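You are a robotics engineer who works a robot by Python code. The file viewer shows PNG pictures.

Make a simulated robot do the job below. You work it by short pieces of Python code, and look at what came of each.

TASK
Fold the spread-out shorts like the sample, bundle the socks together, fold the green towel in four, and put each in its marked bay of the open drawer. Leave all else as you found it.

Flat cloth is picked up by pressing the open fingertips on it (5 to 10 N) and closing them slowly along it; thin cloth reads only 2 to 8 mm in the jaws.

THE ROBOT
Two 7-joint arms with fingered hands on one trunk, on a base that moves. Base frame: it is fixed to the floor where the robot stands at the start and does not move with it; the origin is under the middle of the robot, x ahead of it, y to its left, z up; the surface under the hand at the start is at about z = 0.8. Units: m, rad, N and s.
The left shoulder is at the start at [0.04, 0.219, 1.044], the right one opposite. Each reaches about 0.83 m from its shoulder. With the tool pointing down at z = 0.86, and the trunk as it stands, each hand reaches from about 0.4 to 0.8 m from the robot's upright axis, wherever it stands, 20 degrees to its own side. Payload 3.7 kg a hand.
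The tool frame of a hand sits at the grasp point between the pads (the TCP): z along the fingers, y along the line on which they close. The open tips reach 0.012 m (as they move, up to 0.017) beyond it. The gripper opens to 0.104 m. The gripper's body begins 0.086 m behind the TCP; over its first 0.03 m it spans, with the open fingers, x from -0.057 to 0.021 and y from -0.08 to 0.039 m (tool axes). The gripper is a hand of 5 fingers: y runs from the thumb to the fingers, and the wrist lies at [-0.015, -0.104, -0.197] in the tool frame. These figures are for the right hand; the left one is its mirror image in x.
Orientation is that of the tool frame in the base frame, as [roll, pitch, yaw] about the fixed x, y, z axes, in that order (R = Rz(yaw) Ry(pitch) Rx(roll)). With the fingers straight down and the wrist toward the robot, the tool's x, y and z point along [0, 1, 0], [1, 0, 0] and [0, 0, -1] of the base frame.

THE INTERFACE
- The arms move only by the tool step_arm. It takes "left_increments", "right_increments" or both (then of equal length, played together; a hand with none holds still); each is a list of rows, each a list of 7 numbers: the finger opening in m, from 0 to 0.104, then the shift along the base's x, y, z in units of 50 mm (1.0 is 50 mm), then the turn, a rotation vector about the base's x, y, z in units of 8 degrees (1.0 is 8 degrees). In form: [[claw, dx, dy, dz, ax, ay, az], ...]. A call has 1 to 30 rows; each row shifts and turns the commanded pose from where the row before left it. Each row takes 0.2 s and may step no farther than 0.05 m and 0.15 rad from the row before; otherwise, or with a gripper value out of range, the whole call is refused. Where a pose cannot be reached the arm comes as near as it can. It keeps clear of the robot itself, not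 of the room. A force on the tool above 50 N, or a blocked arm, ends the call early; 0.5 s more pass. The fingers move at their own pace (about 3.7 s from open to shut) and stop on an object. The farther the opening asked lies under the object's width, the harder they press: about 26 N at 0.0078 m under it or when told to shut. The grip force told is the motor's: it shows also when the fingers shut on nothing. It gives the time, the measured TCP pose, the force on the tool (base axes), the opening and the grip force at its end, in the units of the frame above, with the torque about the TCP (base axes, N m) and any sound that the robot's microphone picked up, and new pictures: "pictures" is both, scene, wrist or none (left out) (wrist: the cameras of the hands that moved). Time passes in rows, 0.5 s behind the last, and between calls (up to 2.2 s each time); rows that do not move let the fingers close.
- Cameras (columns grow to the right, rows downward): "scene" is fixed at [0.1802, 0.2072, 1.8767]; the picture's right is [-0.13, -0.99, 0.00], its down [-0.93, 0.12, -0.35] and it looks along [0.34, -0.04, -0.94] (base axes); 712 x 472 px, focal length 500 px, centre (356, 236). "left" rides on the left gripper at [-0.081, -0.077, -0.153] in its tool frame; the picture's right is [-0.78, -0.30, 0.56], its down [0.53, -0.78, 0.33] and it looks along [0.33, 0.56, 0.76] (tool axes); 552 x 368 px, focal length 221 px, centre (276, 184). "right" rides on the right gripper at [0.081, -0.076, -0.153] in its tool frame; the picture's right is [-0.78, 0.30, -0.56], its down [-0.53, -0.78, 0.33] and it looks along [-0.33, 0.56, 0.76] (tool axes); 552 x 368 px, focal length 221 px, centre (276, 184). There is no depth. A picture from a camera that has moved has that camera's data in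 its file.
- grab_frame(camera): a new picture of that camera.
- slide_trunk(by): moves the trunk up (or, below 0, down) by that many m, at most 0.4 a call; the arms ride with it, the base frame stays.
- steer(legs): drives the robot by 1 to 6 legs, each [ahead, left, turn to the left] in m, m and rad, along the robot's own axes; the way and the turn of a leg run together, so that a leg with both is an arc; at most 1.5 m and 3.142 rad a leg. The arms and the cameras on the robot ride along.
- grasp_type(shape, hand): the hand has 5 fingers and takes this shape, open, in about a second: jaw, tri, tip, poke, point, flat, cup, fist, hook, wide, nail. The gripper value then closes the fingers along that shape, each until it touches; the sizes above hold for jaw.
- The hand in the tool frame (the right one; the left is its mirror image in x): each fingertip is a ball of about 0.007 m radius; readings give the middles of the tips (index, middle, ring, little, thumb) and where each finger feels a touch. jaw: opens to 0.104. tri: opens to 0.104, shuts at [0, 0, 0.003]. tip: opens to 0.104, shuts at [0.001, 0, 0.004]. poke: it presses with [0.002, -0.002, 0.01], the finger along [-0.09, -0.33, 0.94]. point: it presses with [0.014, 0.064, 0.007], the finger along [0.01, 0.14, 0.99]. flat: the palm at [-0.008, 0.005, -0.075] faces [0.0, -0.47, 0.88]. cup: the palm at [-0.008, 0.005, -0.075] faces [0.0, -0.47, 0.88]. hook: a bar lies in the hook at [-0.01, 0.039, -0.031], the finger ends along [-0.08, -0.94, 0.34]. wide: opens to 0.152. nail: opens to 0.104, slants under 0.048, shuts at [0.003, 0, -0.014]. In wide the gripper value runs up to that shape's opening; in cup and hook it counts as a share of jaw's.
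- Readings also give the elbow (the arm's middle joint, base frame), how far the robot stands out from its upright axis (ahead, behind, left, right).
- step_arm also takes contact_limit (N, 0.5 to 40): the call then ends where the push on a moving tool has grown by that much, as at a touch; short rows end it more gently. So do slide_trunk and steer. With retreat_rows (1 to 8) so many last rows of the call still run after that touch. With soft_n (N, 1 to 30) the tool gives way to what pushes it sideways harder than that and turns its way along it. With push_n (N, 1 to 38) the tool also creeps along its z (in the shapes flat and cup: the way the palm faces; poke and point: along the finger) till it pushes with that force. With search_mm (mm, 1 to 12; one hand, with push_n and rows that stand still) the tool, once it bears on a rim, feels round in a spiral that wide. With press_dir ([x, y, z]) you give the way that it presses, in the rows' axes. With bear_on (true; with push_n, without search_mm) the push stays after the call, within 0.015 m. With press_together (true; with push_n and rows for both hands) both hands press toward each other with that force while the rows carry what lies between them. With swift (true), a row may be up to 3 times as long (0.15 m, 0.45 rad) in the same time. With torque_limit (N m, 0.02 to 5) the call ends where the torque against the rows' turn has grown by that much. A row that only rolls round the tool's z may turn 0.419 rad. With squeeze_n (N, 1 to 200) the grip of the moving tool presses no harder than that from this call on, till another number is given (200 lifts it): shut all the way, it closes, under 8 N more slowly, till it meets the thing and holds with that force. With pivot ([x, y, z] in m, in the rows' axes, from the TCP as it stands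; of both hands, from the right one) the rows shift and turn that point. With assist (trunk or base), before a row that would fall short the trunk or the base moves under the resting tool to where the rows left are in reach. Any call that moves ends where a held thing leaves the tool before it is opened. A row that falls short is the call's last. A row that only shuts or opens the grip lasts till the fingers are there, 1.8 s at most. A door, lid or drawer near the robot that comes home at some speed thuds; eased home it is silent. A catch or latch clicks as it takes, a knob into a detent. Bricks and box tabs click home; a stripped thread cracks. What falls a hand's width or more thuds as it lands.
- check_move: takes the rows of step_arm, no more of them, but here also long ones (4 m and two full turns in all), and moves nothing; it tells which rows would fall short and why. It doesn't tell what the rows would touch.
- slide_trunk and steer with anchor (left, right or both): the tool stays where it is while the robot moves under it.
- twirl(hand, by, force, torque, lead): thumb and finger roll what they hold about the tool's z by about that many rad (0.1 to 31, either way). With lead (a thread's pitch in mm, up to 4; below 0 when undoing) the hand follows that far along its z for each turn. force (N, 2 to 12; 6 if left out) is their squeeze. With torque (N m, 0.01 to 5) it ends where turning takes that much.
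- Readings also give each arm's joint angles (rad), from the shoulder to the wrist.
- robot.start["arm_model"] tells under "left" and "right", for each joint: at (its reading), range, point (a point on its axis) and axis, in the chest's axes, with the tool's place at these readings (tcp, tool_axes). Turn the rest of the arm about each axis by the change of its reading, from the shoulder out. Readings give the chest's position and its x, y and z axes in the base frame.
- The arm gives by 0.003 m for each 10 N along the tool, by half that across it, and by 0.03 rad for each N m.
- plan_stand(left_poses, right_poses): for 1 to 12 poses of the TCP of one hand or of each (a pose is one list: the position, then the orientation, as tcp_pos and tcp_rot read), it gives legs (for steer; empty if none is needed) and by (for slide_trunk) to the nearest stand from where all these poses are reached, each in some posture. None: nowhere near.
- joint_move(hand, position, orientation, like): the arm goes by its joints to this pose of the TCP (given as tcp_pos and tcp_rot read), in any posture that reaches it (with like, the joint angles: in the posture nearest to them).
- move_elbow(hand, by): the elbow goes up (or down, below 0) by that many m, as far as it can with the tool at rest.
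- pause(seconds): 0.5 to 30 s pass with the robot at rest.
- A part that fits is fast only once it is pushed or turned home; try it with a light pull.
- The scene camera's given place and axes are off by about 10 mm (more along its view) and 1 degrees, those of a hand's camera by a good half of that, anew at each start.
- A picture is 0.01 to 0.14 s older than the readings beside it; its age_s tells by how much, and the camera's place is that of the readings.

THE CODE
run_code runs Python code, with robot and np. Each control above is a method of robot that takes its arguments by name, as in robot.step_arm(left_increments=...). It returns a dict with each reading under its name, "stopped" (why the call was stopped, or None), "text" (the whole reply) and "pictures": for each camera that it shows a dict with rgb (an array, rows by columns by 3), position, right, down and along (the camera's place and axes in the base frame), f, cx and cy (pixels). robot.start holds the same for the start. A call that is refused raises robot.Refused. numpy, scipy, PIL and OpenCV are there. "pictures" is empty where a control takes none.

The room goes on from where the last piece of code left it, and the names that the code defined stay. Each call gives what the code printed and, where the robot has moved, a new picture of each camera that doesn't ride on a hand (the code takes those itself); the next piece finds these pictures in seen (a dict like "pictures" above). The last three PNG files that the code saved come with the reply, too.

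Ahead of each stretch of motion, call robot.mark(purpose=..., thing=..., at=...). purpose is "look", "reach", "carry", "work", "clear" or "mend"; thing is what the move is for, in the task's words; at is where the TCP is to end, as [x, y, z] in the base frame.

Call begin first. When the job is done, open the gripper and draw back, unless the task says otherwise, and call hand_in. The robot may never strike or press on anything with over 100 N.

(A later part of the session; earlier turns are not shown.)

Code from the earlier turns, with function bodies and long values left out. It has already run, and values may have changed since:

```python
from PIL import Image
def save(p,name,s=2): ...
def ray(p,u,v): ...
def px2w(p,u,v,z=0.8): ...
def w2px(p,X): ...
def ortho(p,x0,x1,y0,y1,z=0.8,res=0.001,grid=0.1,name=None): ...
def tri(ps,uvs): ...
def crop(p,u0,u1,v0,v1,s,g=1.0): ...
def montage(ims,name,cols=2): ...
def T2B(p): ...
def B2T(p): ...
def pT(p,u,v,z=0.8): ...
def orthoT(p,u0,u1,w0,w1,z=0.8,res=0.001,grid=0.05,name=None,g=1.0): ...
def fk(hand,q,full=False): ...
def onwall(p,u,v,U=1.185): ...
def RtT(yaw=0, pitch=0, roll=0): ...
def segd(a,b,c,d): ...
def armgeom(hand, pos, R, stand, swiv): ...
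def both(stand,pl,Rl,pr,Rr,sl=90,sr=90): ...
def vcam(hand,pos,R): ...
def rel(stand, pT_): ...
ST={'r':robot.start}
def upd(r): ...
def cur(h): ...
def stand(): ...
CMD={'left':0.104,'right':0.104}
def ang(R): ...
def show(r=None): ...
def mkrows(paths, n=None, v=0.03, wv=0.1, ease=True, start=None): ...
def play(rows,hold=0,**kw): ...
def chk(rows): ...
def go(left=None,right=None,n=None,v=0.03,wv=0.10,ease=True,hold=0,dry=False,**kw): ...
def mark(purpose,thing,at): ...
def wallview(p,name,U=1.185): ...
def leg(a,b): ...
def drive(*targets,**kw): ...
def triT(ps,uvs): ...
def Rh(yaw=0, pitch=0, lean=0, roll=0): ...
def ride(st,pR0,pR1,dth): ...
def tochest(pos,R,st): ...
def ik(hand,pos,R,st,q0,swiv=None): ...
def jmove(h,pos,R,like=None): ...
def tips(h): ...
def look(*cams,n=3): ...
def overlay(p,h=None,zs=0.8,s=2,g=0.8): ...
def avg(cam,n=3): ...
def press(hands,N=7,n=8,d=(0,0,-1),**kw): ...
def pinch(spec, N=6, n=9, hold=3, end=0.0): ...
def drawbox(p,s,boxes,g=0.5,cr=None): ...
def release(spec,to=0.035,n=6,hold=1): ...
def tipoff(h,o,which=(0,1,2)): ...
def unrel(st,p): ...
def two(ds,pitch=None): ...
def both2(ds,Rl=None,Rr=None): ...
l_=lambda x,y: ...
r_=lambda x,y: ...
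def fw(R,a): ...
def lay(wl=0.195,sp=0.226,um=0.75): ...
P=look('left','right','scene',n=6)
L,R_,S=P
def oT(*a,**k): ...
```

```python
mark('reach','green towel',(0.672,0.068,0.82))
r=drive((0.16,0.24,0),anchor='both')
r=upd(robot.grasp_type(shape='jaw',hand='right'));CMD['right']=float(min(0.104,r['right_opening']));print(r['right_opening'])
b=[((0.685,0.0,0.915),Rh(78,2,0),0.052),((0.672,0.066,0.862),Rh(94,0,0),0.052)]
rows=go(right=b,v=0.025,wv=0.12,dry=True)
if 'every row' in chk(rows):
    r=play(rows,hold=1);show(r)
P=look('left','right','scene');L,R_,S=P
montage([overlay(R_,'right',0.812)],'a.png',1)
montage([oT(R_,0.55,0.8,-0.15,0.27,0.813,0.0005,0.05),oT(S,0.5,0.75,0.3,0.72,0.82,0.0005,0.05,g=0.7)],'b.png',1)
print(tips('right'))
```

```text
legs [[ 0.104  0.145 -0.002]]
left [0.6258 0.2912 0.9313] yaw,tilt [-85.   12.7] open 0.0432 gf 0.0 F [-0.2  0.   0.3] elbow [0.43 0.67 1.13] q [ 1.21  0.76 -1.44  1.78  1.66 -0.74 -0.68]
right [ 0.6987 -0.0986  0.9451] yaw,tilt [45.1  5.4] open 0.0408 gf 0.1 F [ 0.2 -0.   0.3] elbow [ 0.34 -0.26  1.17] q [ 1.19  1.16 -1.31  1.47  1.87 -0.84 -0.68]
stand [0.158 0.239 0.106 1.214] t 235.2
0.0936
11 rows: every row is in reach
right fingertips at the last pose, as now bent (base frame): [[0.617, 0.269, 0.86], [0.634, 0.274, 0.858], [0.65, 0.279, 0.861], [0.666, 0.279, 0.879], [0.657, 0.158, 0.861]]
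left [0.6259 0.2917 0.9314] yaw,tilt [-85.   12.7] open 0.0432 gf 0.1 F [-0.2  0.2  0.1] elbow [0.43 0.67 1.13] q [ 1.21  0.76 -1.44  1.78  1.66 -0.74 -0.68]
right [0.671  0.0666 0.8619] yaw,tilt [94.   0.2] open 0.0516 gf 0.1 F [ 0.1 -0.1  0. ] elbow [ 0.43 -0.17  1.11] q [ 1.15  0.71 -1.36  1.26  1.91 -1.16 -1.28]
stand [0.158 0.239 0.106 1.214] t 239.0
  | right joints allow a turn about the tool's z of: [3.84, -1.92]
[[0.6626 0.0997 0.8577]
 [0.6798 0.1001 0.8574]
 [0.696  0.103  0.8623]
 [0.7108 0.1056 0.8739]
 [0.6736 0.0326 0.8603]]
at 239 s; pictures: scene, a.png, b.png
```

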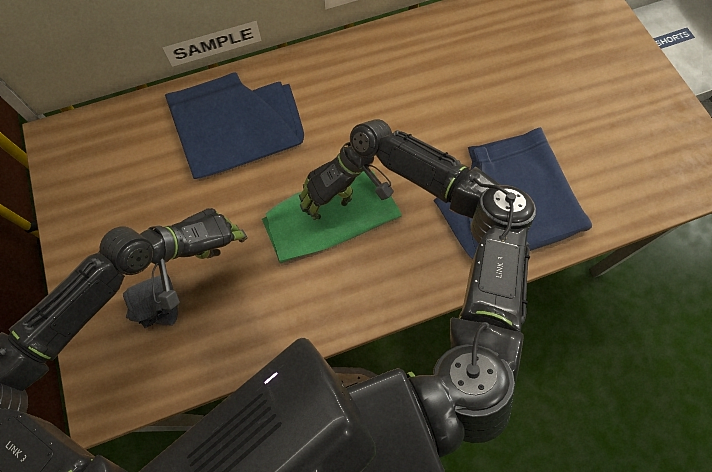

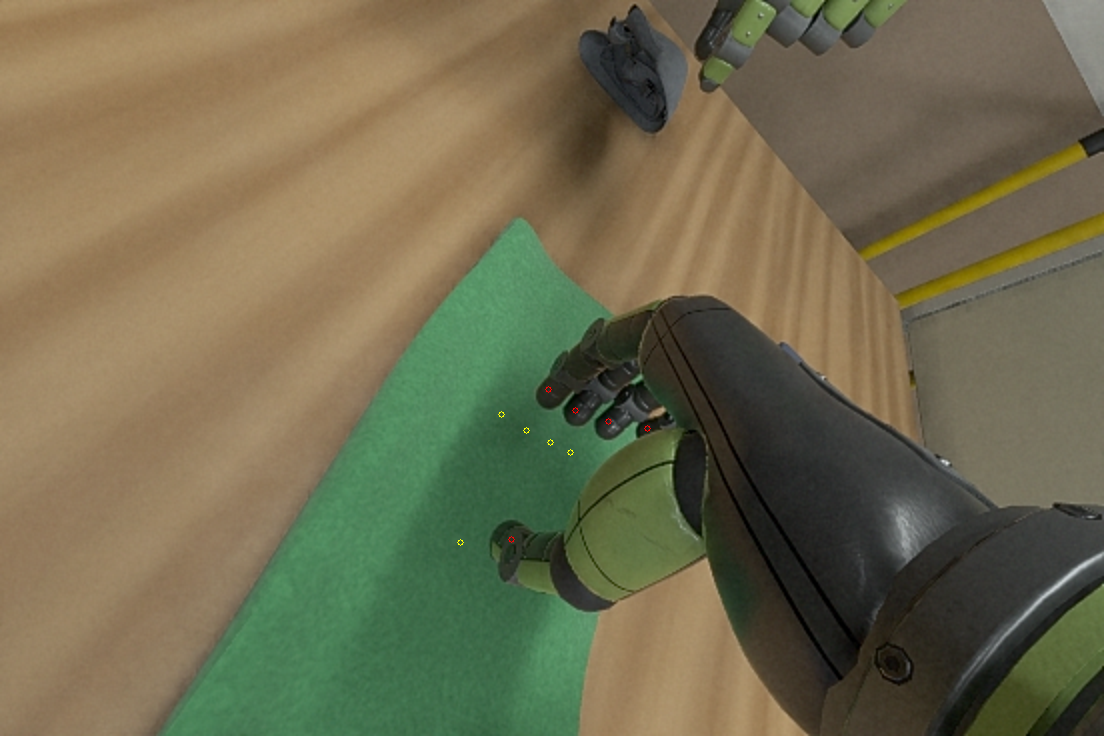

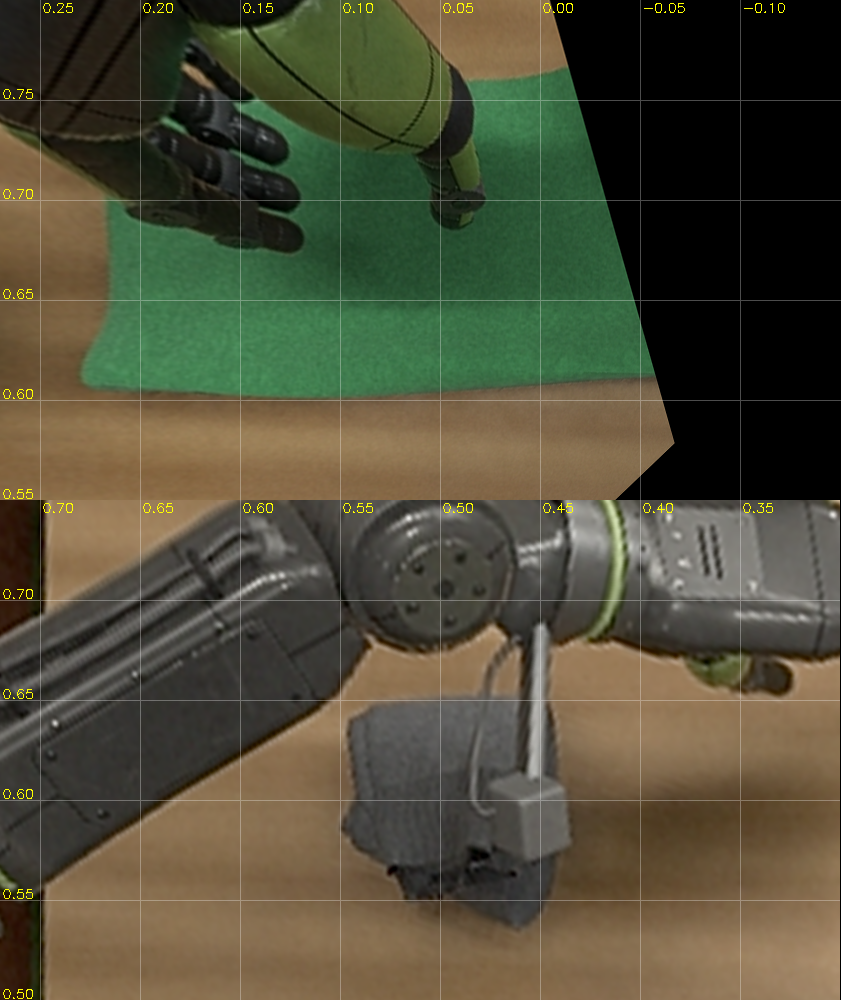

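```python
mark('reach','green towel',(0.672,0.067,0.82))
r=go(right=[((0.672,0.067,0.828),Rh(94,0,0),0.052)],v=0.015)
r=press(['right'],7,7)
if -B2T(r['right_contact_force'])[2]<-4 or abs(B2T(r['right_contact_force'])[2])>4:
    mark('work','green towel',(0.672,0.067,0.82))
    r=pinch({'right':(0,0,0)},N=7,n=10,hold=3)
P=look('left','right','scene');L,R_,S=P
montage([overlay(R_,'right',0.812),overlay(L)],'a.png',1)
orthoT(S,0.55,0.8,-0.15,0.27,0.81,0.0005,0.05,'b.png',g=0.7)
print(tips('right'))
```

```text
left [0.6259 0.2917 0.9313] yaw,tilt [-85.   12.7] open 0.0432 gf 0.1 F [-0.4  0.2  0.4] elbow [0.43 0.67 1.13] q [ 1.21  0.76 -1.44  1.78  1.66 -0.74 -0.68]
right [0.6727 0.0672 0.8285] yaw,tilt [93.9  0.3] open 0.0516 gf 0.1 F [-0.2 -0.3  0.1] elbow [ 0.44 -0.16  1.1 ] q [ 1.09  0.66 -1.35  1.17  1.9  -1.14 -1.35]
stand [0.158 0.239 0.106 1.214] t 240.9
  | right joints allow a turn about the tool's z of: [4.014, -1.745]
left [0.6256 0.2917 0.9314] yaw,tilt [-85.   12.7] open 0.0432 gf 0.0 F [-0.3  0.1  0.2] elbow [0.43 0.67 1.13] q [ 1.21  0.76 -1.44  1.78  1.66 -0.74 -0.68]
right [0.6733 0.0678 0.8231] yaw,tilt [93.9  0.3] open 0.0518 gf 0.0 F [-1.3 -2.   6.8] elbow [ 0.44 -0.15  1.09] q [ 1.08  0.65 -1.35  1.15  1.9  -1.13 -1.36]
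stand [0.158 0.239 0.106 1.214] t 242.5
  | left_mean force: [-0.31, 0.06, 0.26]
  | right_mean force: [-0.08, -1.35, 4.11]
  | right joints allow a turn about the tool's z of: [4.189, -1.571]
left [0.6258 0.292  0.9313] yaw,tilt [-85.   12.7] open 0.0432 gf 0.0 F [-0.3  0.1  0.4] elbow [0.43 0.67 1.13] q [ 1.21  0.76 -1.44  1.78  1.66 -0.74 -0.68]
right [0.6738 0.0699 0.8222] yaw,tilt [94.   0.5] open 0.0126 gf 25.9 F [ 0.7 -0.1  7. ] elbow [ 0.44 -0.15  1.09] q [ 1.08  0.65 -1.34  1.15  1.9  -1.13 -1.37]
stand [0.158 0.239 0.106 1.214] t 246.0
  | left_mean force: [-0.3, 0.06, 0.27]
  | right_mean force: [-0.03, 0.38, 6.68]
  | right joints allow a turn about the tool's z of: [4.189, -1.571]
[[0.6672 0.0845 0.8184]
 [0.684  0.0851 0.8187]
 [0.701  0.0831 0.8219]
 [0.7155 0.084  0.835 ]
 [0.6723 0.0672 0.8223]]
at 246 s; pictures: scene, a.png, b.png
```

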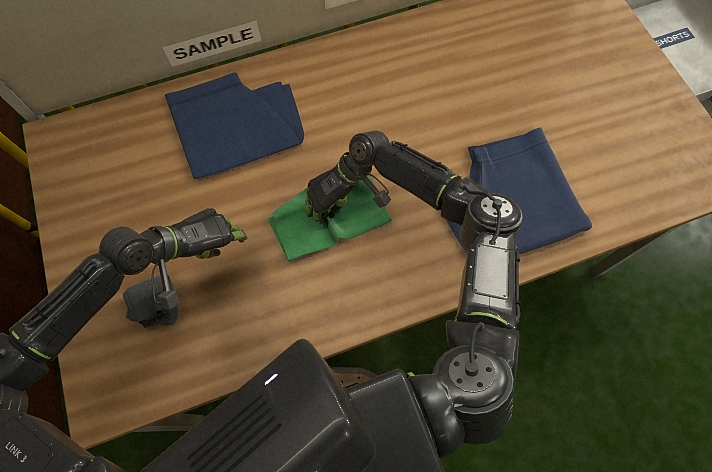

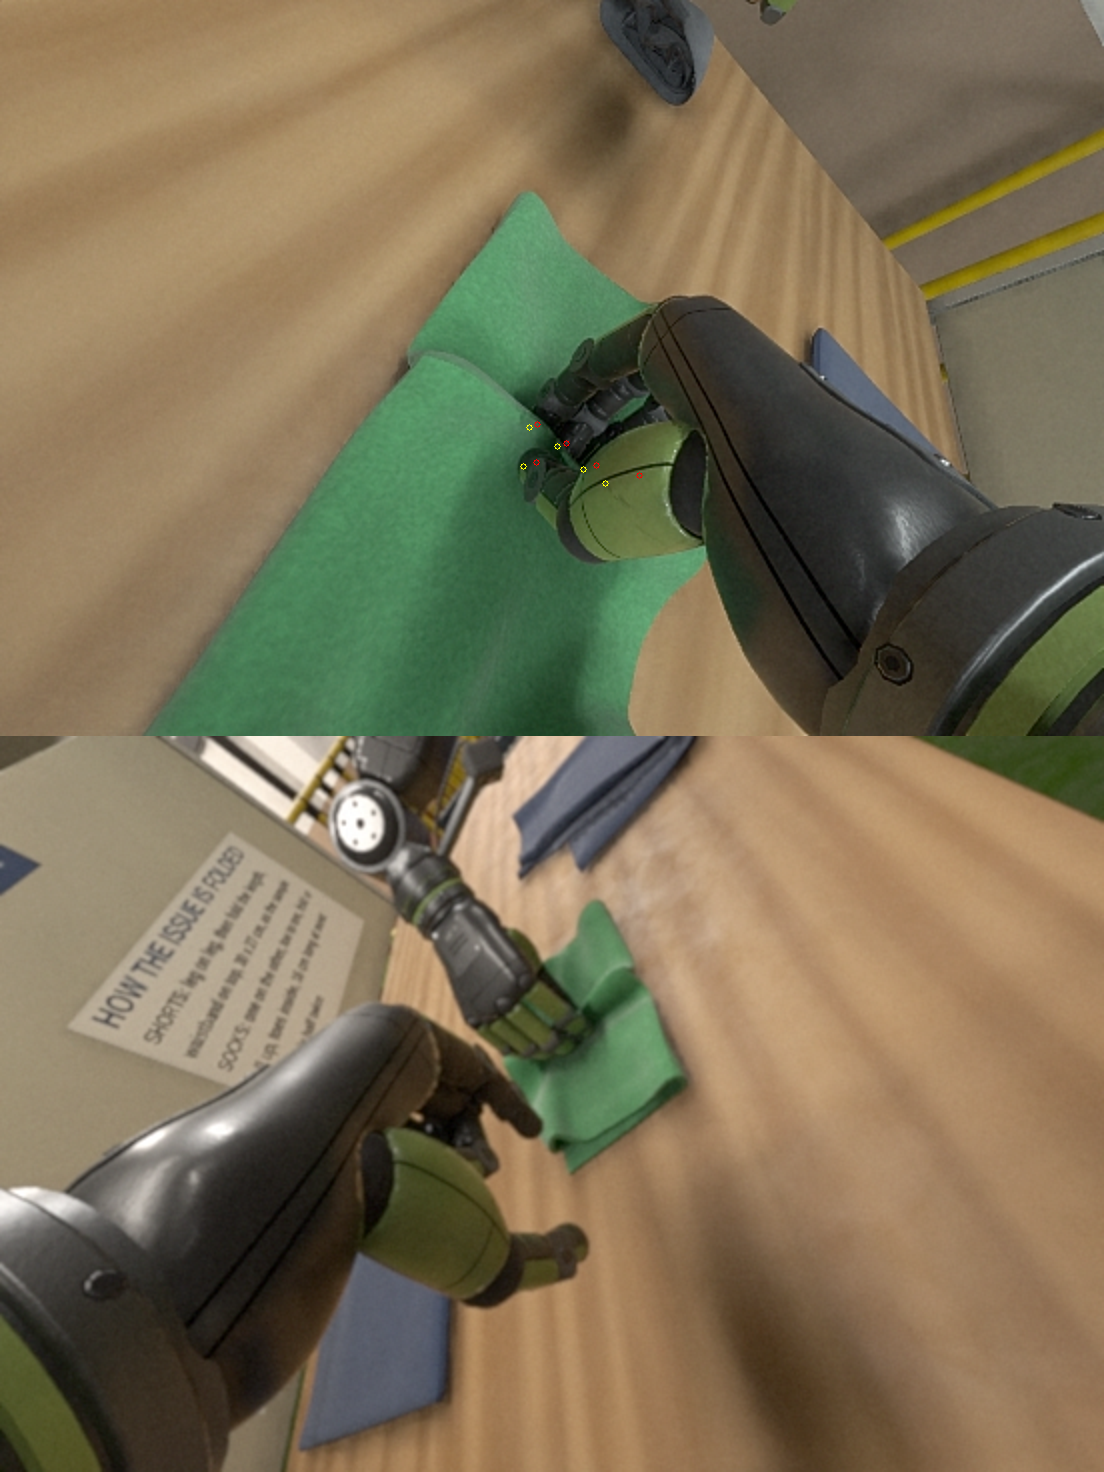

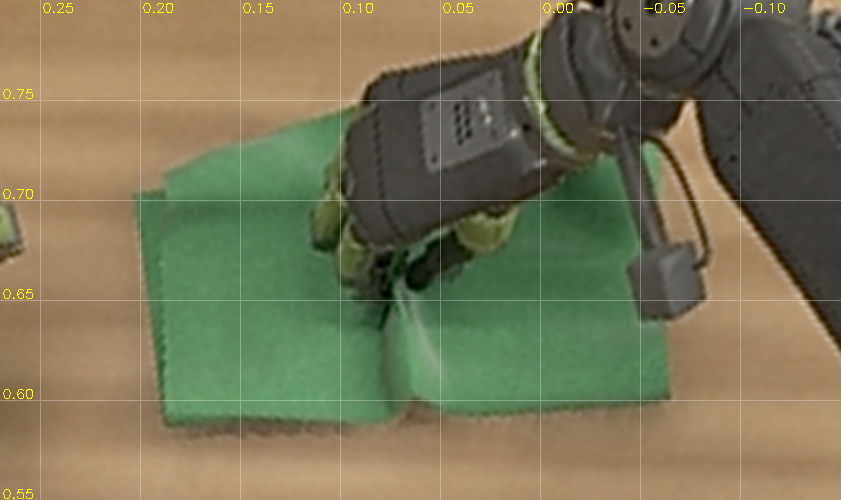

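```python
pr,Rr=cur('right')
mark('work','green towel',(pr[0],pr[1],1.0))
r=upd(robot.grasp_type(shape='jaw',hand='left'));CMD['left']=0.104
b=[((pr[0],pr[1]+0.002,0.90),Rr,0),((pr[0]-0.005,pr[1]+0.002,1.0),Rr,0)]
a=[((0.615,0.41,0.935),Rh(-88,5,4),0.104),((0.603,0.497,0.905),Rh(-90,0,0),0.104)]
rows=go(left=a,right=b,v=0.018,dry=True)
if 'every row' in chk(rows):
    r=play(rows,hold=1);show(r)
P=look('left','right','scene');L,R_,S=P
montage([overlay(R_,'right',0.812),overlay(L,'left',0.80)],'a.png',1)
crop(S,270,440,120,270,6,0.7).save('b.png')
```

```text
15 rows: every row is in reach
left fingertips at the last pose, as now bent (base frame): [[0.485, 0.562, 0.902], [0.5, 0.566, 0.901], [0.516, 0.573, 0.904], [0.53, 0.578, 0.921], [0.464, 0.676, 0.903]]
right fingertips at the last pose, as now bent (base frame): [[0.627, 0.23, 0.992], [0.642, 0.234, 0.993], [0.66, 0.234, 0.995], [0.674, 0.24, 1.009], [0.635, 0.214, 0.996]]
left [0.6029 0.4967 0.9048] yaw,tilt [-90.1   0.3] open 0.1038 gf 0.1 F [-0.5 -0.2  0.5] elbow [0.35 0.73 1.15] q [ 1.15  1.07 -1.35  1.61  1.98 -1.14 -1.23]
right [0.668  0.0698 0.9963] yaw,tilt [94.   0.3] open 0.0068 gf 26.4 F [-0.1 -0.5 -0.3] elbow [ 0.44 -0.18  1.17] q [ 1.34  0.77 -1.26  1.4   1.94 -1.36 -1.07]
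stand [0.158 0.239 0.106 1.214] t 251.4
  | left joints allow a turn about the tool's z of: [2.269, -3.491]
  | right joints allow a turn about the tool's z of: [3.84, -1.92]
at 252 s; pictures: scene, a.png, b.png
```

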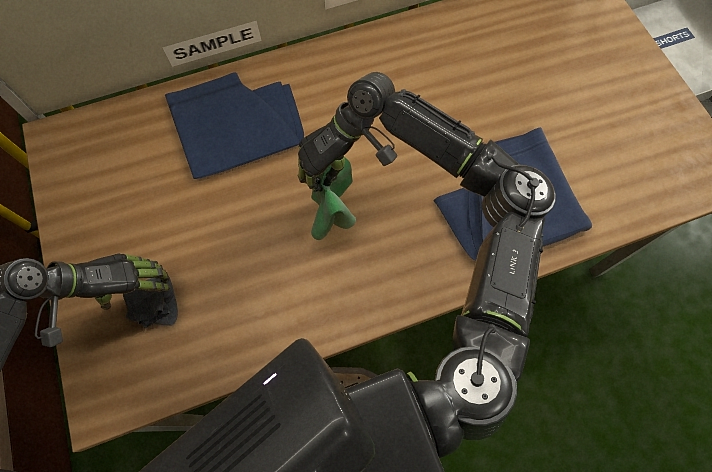

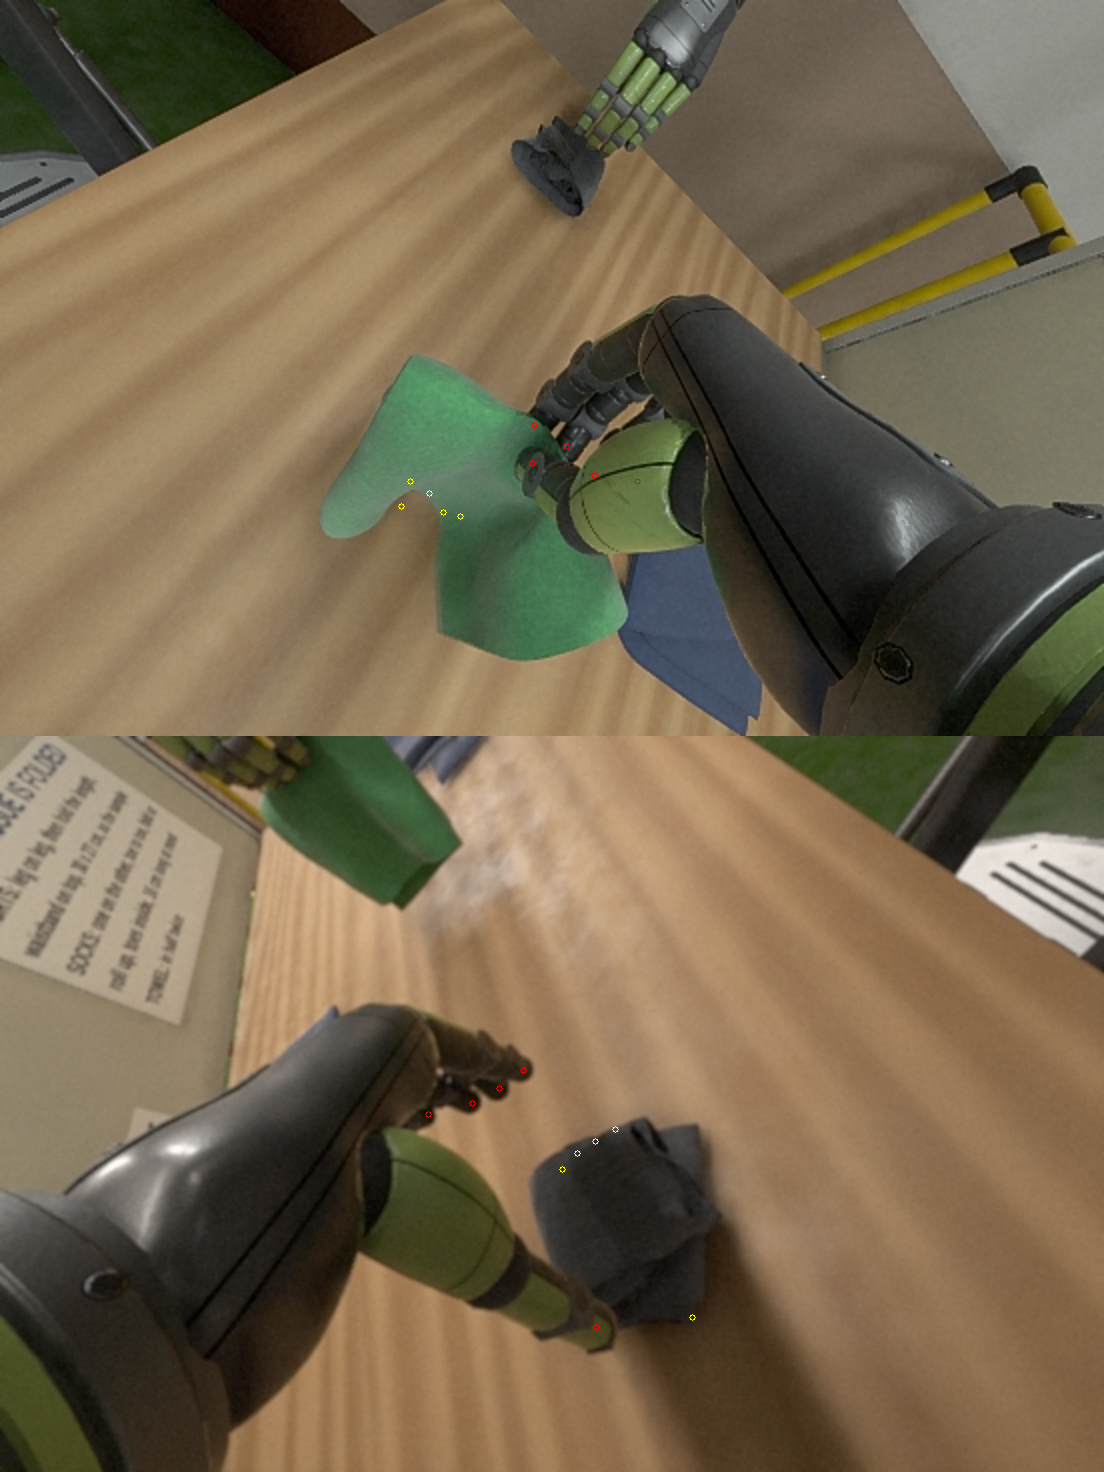

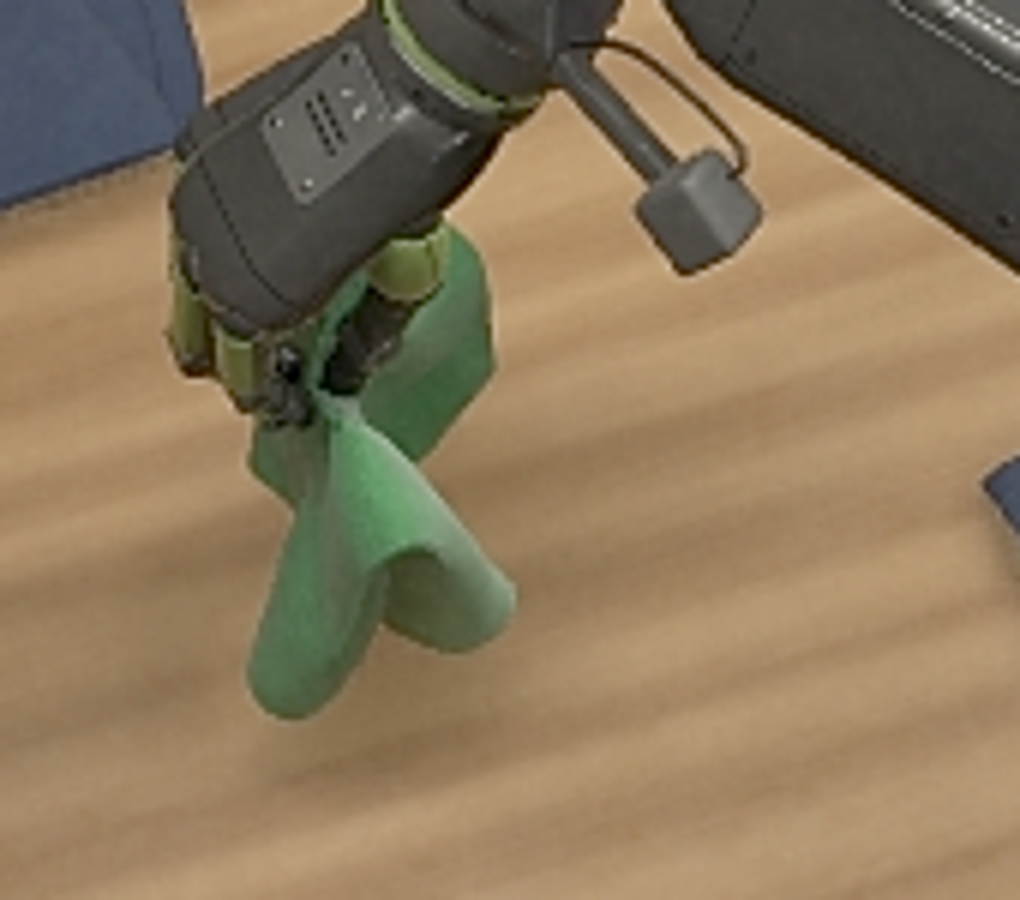

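```python
P=look('left','right','scene',n=6);L,R_,S=P
montage([crop(L,110,260,0,110,6,0.55),crop(R_,140,330,160,345,4.5,0.7)],'a.png',2)
print(ST['r']['text'])
r=upd(robot.pause(seconds=0.5));print(r['text'])
```

```text
time_s: 251.4
left_tcp_pos: [0.4768, 0.6188, 0.9048]
left_tcp_rot: [3.138, -0.004, 0.223]
left_contact_force: [-0.4, -0.3, 0.5]
left_torque: [0.08, -0.06, 0.03]
left_opening: 0.1038
left_grip_force: 0.1
left_shape: jaw
left_fingertips: [[-0.0054, 0.0588, 0.0032], [0.0116, 0.0593, 0.0038], [0.0273, 0.059, 0.0003], [0.0423, 0.0544, -0.017], [-0.0003, -0.0601, 0.0005]]
left_joint angles: [1.15, 1.073, -1.351, 1.611, 1.976, -1.138, -1.225]
left_elbow: [0.183, 0.7909, 1.15]
right_tcp_pos: [0.6356, 0.2172, 0.9963]
right_tcp_rot: [3.139, -0.005, -2.847]
right_contact_force: [0.0, -0.5, -0.3]
right_torque: [0.09, 0.01, -0.02]
right_opening: 0.0068
right_grip_force: 26.4
right_shape: jaw
right_fingertips: [[0.0061, 0.0145, 0.0054], [-0.0116, 0.0133, 0.0036], [-0.0274, 0.0057, -0.0007], [-0.0414, 0.0082, -0.0133], [0.0031, -0.0037, -0.0001]]
right_joint angles: [1.342, 0.766, -1.265, 1.405, 1.944, -1.356, -1.066]
right_elbow: [0.4671, -0.081, 1.1661]
left joints allow a turn about the tool's z of: [2.269, -3.491]
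right joints allow a turn about the tool's z of: [3.84, -1.92]
trunk travel left (down, up): [-0.451, 0.02]
robot x, y, heading: [0.101, 0.2686, 0.227]
stands out: [0.58, 0.3, 0.56, 0.5]
chest position: [0.1048, 0.2727, 1.2142]
chest axes: [[0.9745, 0.2242, -0.0028], [-0.2242, 0.9746, -0.0004], [0.0026, 0.001, 1.0]]
time_s: 252.7
left_tcp_pos: [0.4768, 0.6188, 0.9048]
left_tcp_rot: [3.138, -0.004, 0.223]
left_contact_force: [-0.4, -0.2, 0.8]
left_mean force: [-0.32, -0.16, 0.55]
left_torque: [0.09, -0.06, 0.03]
left_opening: 0.1038
left_grip_force: 0.2
left_shape: jaw
left_fingertips: [[-0.0054, 0.0588, 0.0032], [0.0116, 0.0593, 0.0038], [0.0273, 0.059, 0.0003], [0.0423, 0.0544, -0.017], [-0.0003, -0.0601, 0.0005]]
left_joint angles: [1.15, 1.073, -1.351, 1.611, 1.976, -1.138, -1.225]
left_elbow: [0.183, 0.7909, 1.15]
right_tcp_pos: [0.6358, 0.2176, 0.9962]
right_tcp_rot: [3.139, -0.005, -2.847]
right_contact_force: [-0.1, -0.2, -0.2]
right_mean force: [-0.07, -0.37, -0.31]
right_torque: [0.03, 0.0, 0.0]
right_opening: 0.0068
right_grip_force: 25.8
right_shape: jaw
right_fingertips: [[0.0061, 0.0145, 0.0054], [-0.0116, 0.0133, 0.0036], [-0.0274, 0.0057, -0.0007], [-0.0414, 0.0082, -0.0133], [0.0031, -0.0037, -0.0001]]
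right_joint angles: [1.342, 0.764, -1.265, 1.403, 1.944, -1.356, -1.066]
right_elbow: [0.4671, -0.081, 1.1661]
trunk travel left (down, up): [-0.451, 0.02]
robot x, y, heading: [0.101, 0.2686, 0.227]
stands out: [0.58, 0.3, 0.56, 0.5]
chest position: [0.1048, 0.2728, 1.2142]
chest axes: [[0.9745, 0.2242, -0.0028], [-0.2242, 0.9746, -0.0004], [0.0026, 0.0011, 1.0]]
at 253 s; pictures: scene, a.png
```

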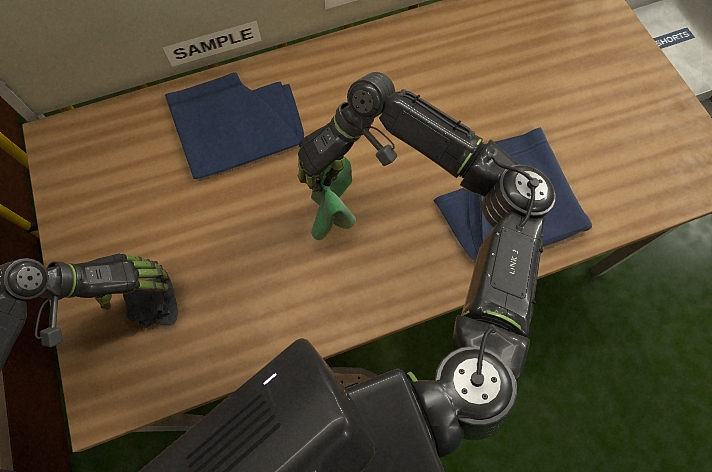

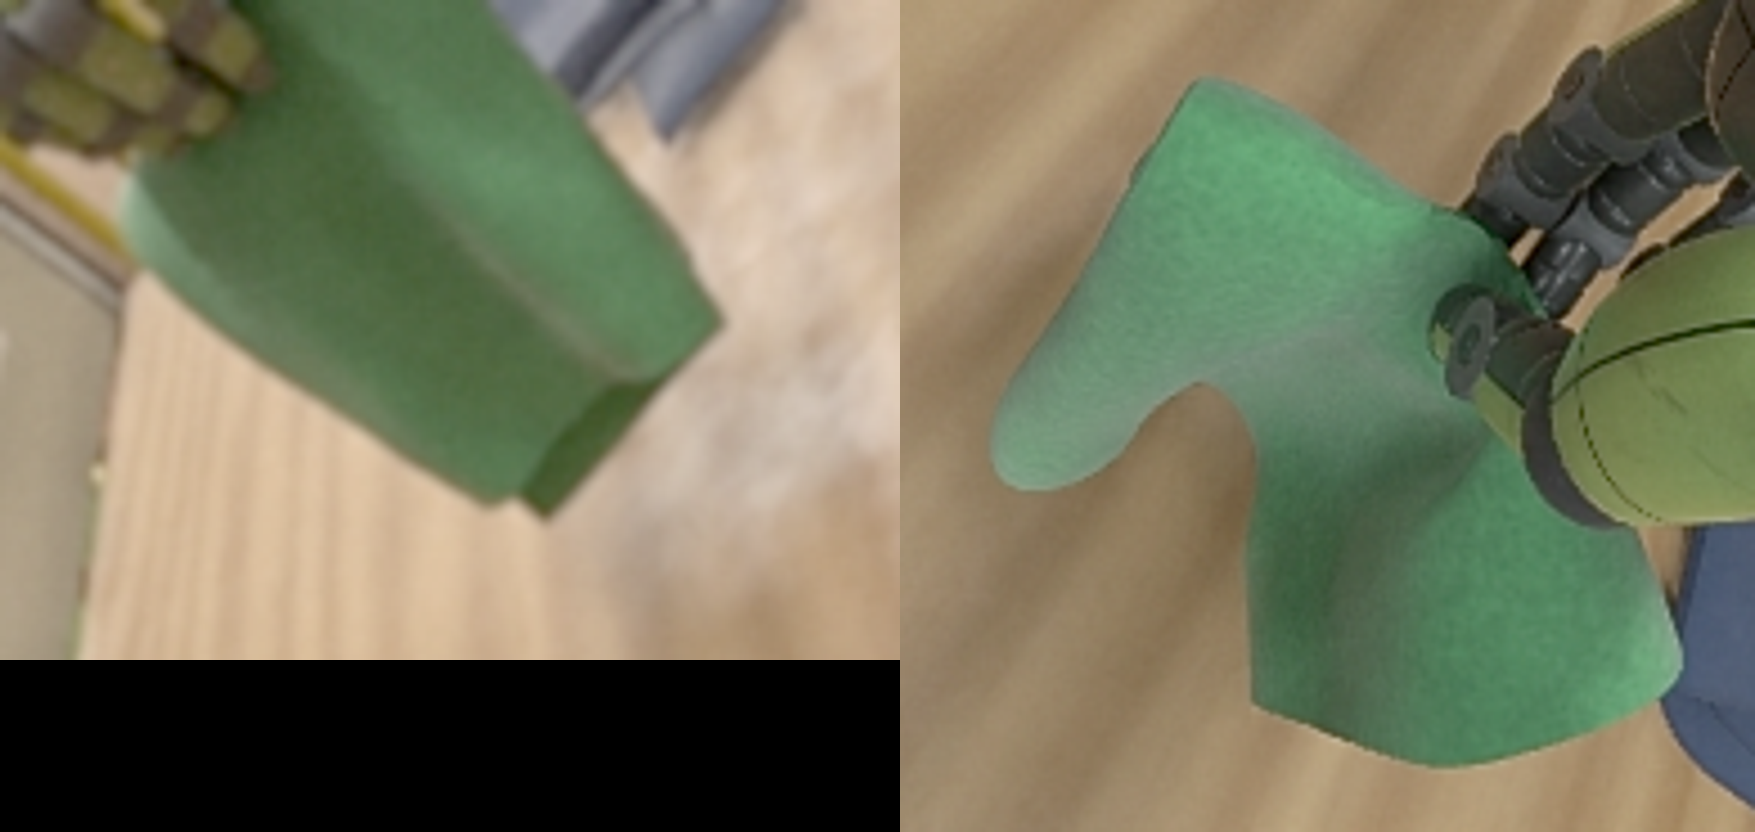

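```python
def ray(p,uv):
    d=p['along']+p['right']*(uv[0]-p['cx'])/p['f']+p['down']*(uv[1]-p['cy'])/p['f'];return B2T(p['position']),B2T(d/np.linalg.norm(d))
for nm,s,rr in [('lobe1',(317,238),(206.7,177.8)),('lobe1b',(317,238),(195,197)),('lobe2',(352,226),(166,266)),('notch',(337,211.5),(206.7,245.5)),('farcorner',(352.2,180.8),(218.9,316.7)),('far2',(350,162),(262,330)),('far3',(346,158),(313,308))]:
    print(nm,end=' ');triT([S,R_],[s,rr])
for nm,uv in [('L corner near',(230.5,53.5)),('L corner far in',(201,86.5)),('L corner far out',(192,84)),('L far ridge',(131,33))]:
    print(nm,[np.round(o+d*(w-o[1])/d[1],3).tolist() for o,d in [ray(L,uv)] for w in (0.10,0.07)])
print(np.round(B2T(R_['position']),3),np.round(B2T(L['position']),3))
```

```text
lobe1 Traceback (most recent call last):
  File "code86", line 4, in <module>
    print(nm,end=' ');triT([S,R_],[s,rr])
                      ~~~~^^^^^^^^^^^^^^^
  File "code10", line 7, in triT
    X,e=tri(ps,uvs);print(np.round(B2T(X),4),[x.tolist() for x in e]);return B2T(X)
        ~~~^^^^^^^^
  File "code2", line 36, in tri
    d=ray(p,u,v);d=d/np.linalg.norm(d);M=np.eye(3)-np.outer(d,d);A+=M;b+=M@p['position']
TypeError: ray() takes 2 positional arguments but 3 were given
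at 253 s; pictures: none, as the robot has not moved
```

```python
def ray(p,u,v): return p['along']+p['right']*(u-p['cx'])/p['f']+p['down']*(v-p['cy'])/p['f']
print(pT(S,261.5,218.5))
def rayT(p,uv):
    d=ray(p,*uv);return B2T(p['position']),B2T(d/np.linalg.norm(d))
for nm,s,rr in [('lobe1',(317,238),(206.7,177.8)),('lobe1b',(317,238),(195,197)),('lobe2',(352,226),(166,266)),('notch',(337,211.5),(206.7,245.5)),('farcorner',(352.2,180.8),(218.9,316.7)),('far2',(350,162),(262,330)),('far3',(346,158),(313,308))]:
    print(nm,end=' ');triT([S,R_],[s,rr])
for nm,uv in [('L corner near',(230.5,53.5)),('L corner far in',(201,86.5)),('L corner far out',(192,84)),('L far ridge',(131,33))]:
    print(nm,[np.round(o+d*(w-o[1])/d[1],3).tolist() for o,d in [rayT(L,uv)] for w in (0.10,0.07)])
print(np.round(B2T(R_['position']),3),np.round(B2T(L['position']),3))
```

```text
[0.71252516 0.21521785 0.8       ]
lobe1 [0.5958 0.1195 0.8986] [[-4.0, -3.6], [-9.6, -0.4]]
lobe1b [0.6065 0.1141 0.8513] [[-1.4, -1.1], [-3.0, 0.1]]
lobe2 [0.6313 0.0277 0.7891] [[-2.8, -1.3], [-5.6, 1.9]]
notch [0.6444 0.0572 0.8793] [[-3.1, -2.9], [-8.2, 0.3]]
farcorner [0.6932 0.0008 0.8942] [[-1.7, -2.4], [-6.1, -0.5]]
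far2 [0.683  0.0043 1.0003] [[0.0, -3.1], [-6.6, -6.8]]
far3 [0.6594 0.0177 1.0687] [[1.2, -4.5], [-12.8, -17.4]]
L corner near [[0.601, 0.1, 0.857], [0.606, 0.07, 0.845]]
L corner far in [[0.695, 0.1, 0.854], [0.706, 0.07, 0.841]]
L corner far out [[0.703, 0.1, 0.871], [0.715, 0.07, 0.859]]
L far ridge [[0.7, 0.1, 0.994], [0.711, 0.07, 0.991]]
[ 0.595 -0.008  1.153] [0.521 0.578 1.055]
at 253 s; pictures: none, as the robot has not moved
```

```python
montage([crop(L,240,380,175,315,6,0.45),oT(L,0.52,0.70,0.40,0.60,0.80,0.0003,0.02,g=0.5),crop(R_,245,325,45,120,10,0.5),oT(L,0.52,0.70,0.40,0.60,0.835,0.0003,0.02,g=0.5)],'a.png',2)
print(tips('left'))
```

```text
[[0.5974 0.4379 0.9018]
 [0.6144 0.4374 0.9013]
 [0.6301 0.4377 0.9048]
 [0.645  0.4423 0.9222]
 [0.6027 0.5568 0.9041]]
at 253 s; pictures: a.png
```

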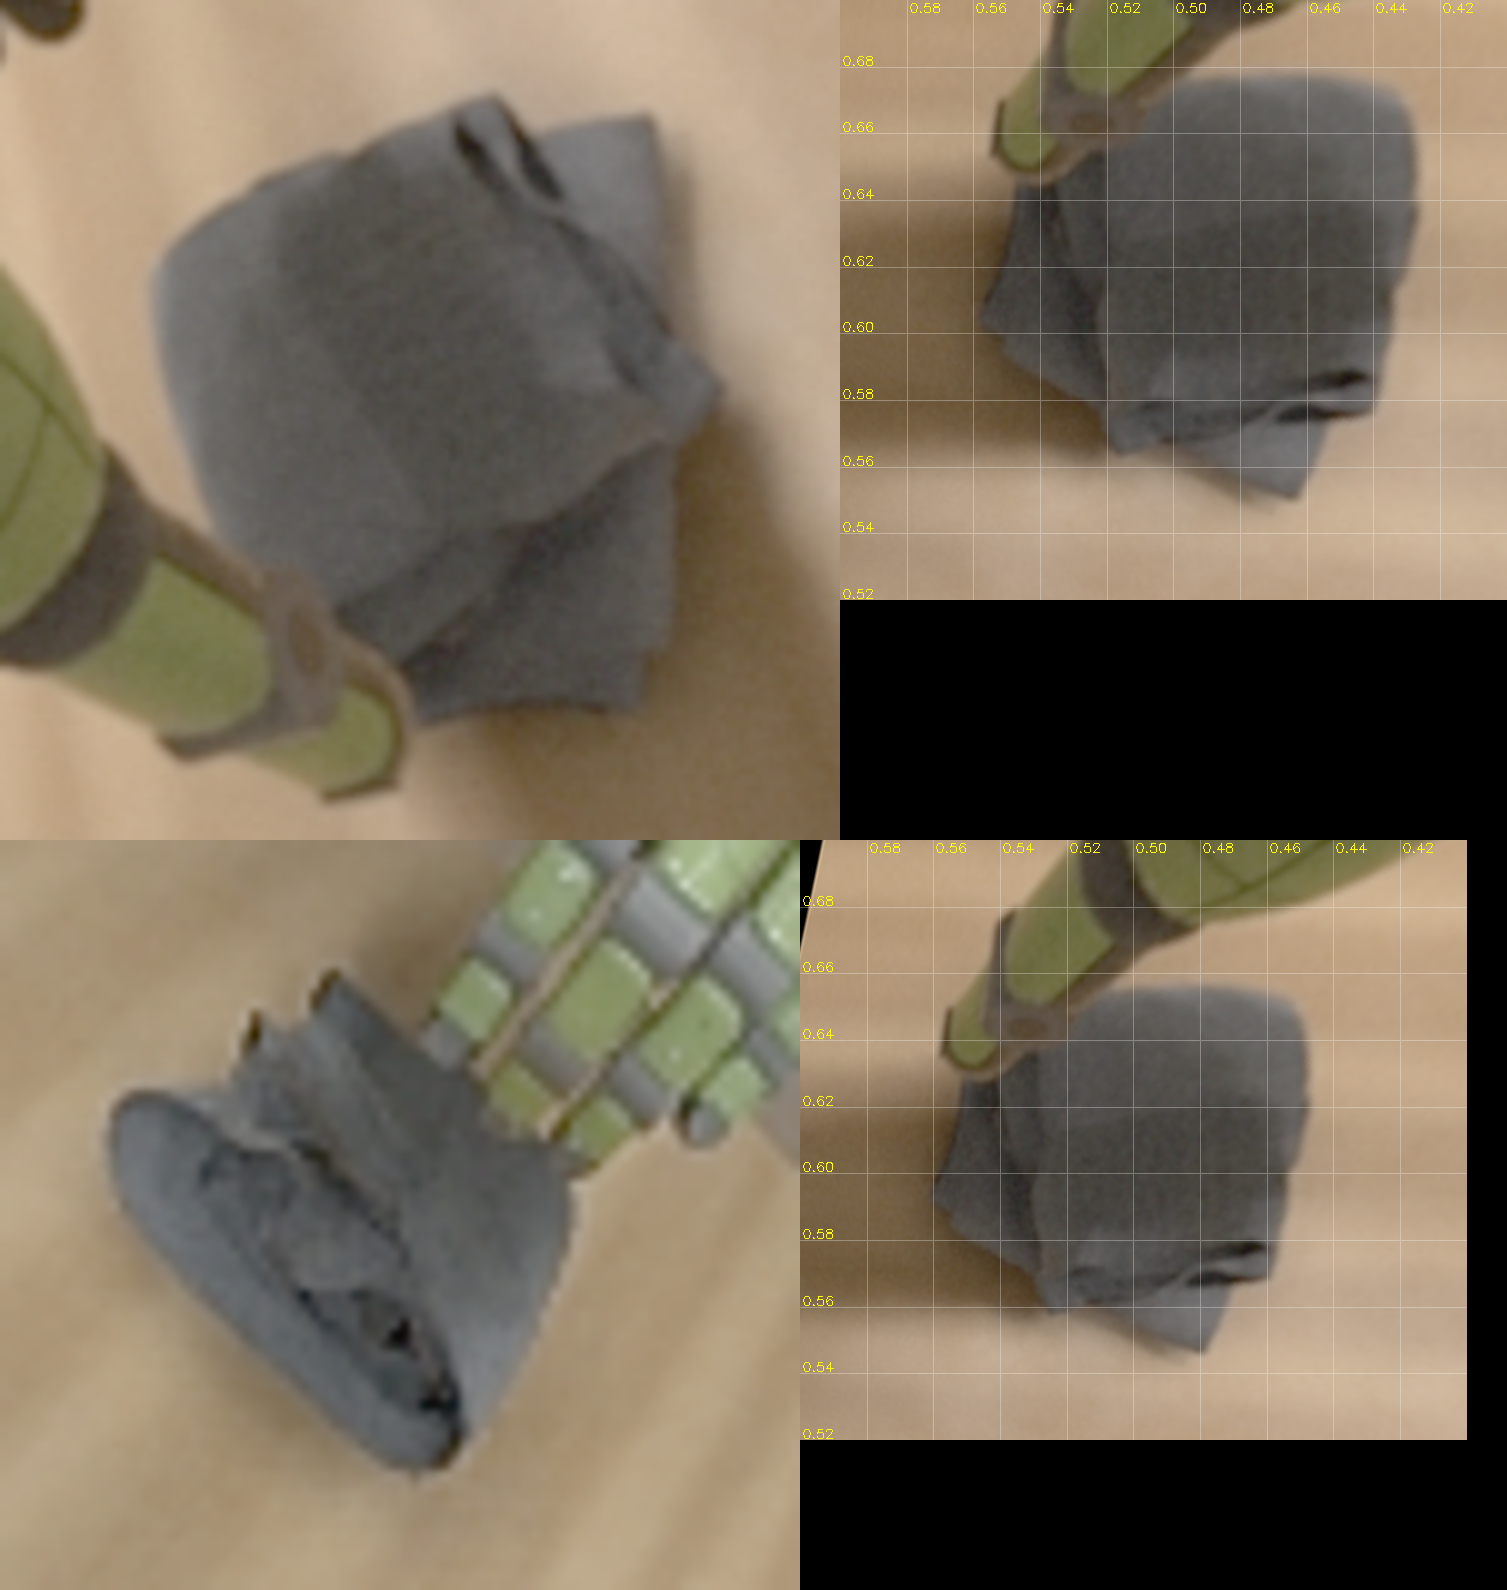

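```python
mark('reach','socks',(0.607,0.499,0.81))
r=go(left=[((0.606,0.499,0.86),Rh(-90,0,0),0.104),((0.607,0.499,0.815),Rh(-90,0,0),0.104)],v=0.02)
r=press(['left'],4,6)
L=look('left')[0]
rows={'left':[[float(x),0,0,0,0,0,0] for x in np.linspace(0.104,0.0,15)[1:]]}
r=play(rows,hold=2,push_n=4,press_dir=[0,0,-1],squeeze_n=14);show(r)
L2,R_,S=look('left','right','scene')
montage([overlay(L,'left',g=0.5),overlay(L2,'left',g=0.5)],'a.png',1)
montage([crop(R_,235,335,25,125,8,0.5),crop(S,90,200,240,340,8,0.6)],'b.png',2)
print(tips('left'))
```

```text
left [0.607  0.4989 0.8149] yaw,tilt [-89.9   0.5] open 0.1038 gf 0.0 F [-0.3  0.2  0.6] elbow [0.37 0.71 1.11] q [ 1.02  0.97 -1.4   1.43  1.97 -1.03 -1.38]
right [0.6683 0.0701 0.9962] yaw,tilt [94.   0.3] open 0.0068 gf 25.3 F [-0.2 -0.4 -0.4] elbow [ 0.44 -0.18  1.16] q [ 1.34  0.76 -1.26  1.4   1.94 -1.36 -1.06]
stand [0.158 0.239 0.106 1.213] t 254.4
  | left joints allow a turn about the tool's z of: [2.094, -0.698]
left [0.6068 0.498  0.8095] yaw,tilt [-90.    0.2] open 0.1032 gf 0.0 F [-1.   1.1  3.8] elbow [0.37 0.71 1.11] q [ 1.    0.96 -1.4   1.42  1.97 -1.02 -1.4 ]
right [0.6679 0.0701 0.9964] yaw,tilt [94.   0.3] open 0.0068 gf 26.1 F [ 0.1 -0.5 -0.3] elbow [ 0.44 -0.18  1.16] q [ 1.34  0.76 -1.26  1.4   1.94 -1.36 -1.06]
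stand [0.158 0.239 0.106 1.214] t 255.9
  | left_mean force: [-0.59, 0.23, 1.38]
  | left_touch: [-, [0.0098, 0.0614, 0.0111], -, -, -]
  | right_mean force: [-0.06, -0.41, -0.3]
  | left joints allow a turn about the tool's z of: [2.094, -0.698]
left [0.6066 0.4979 0.8094] yaw,tilt [-90.    0.3] open 0.0184 gf 14.2 F [-0.1 -0.6  4.8] elbow [0.37 0.71 1.11] q [ 1.    0.96 -1.4   1.42  1.97 -1.02 -1.4 ]
right [0.6681 0.0696 0.9962] yaw,tilt [94.   0.3] open 0.0068 gf 26.1 F [-0.2 -0.4 -0.4] elbow [ 0.44 -0.18  1.16] q [ 1.34  0.76 -1.26  1.4   1.94 -1.36 -1.06]
stand [0.158 0.239 0.106 1.214] t 261.3
  | left_mean force: [-0.28, -0.21, 3.76]
  | left_touch: [[-0.0099, 0.0151, 0.0111], -, -, -, -]
  | right_mean force: [-0.08, -0.4, -0.28]
  | left joints allow a turn about the tool's z of: [2.094, -0.698]
[[0.6001 0.4832 0.8065]
 [0.6179 0.4827 0.8066]
 [0.6344 0.4857 0.8093]
 [0.6491 0.4829 0.821 ]
 [0.6047 0.5073 0.8073]]
at 263 s; pictures: scene, a.png, b.png
```

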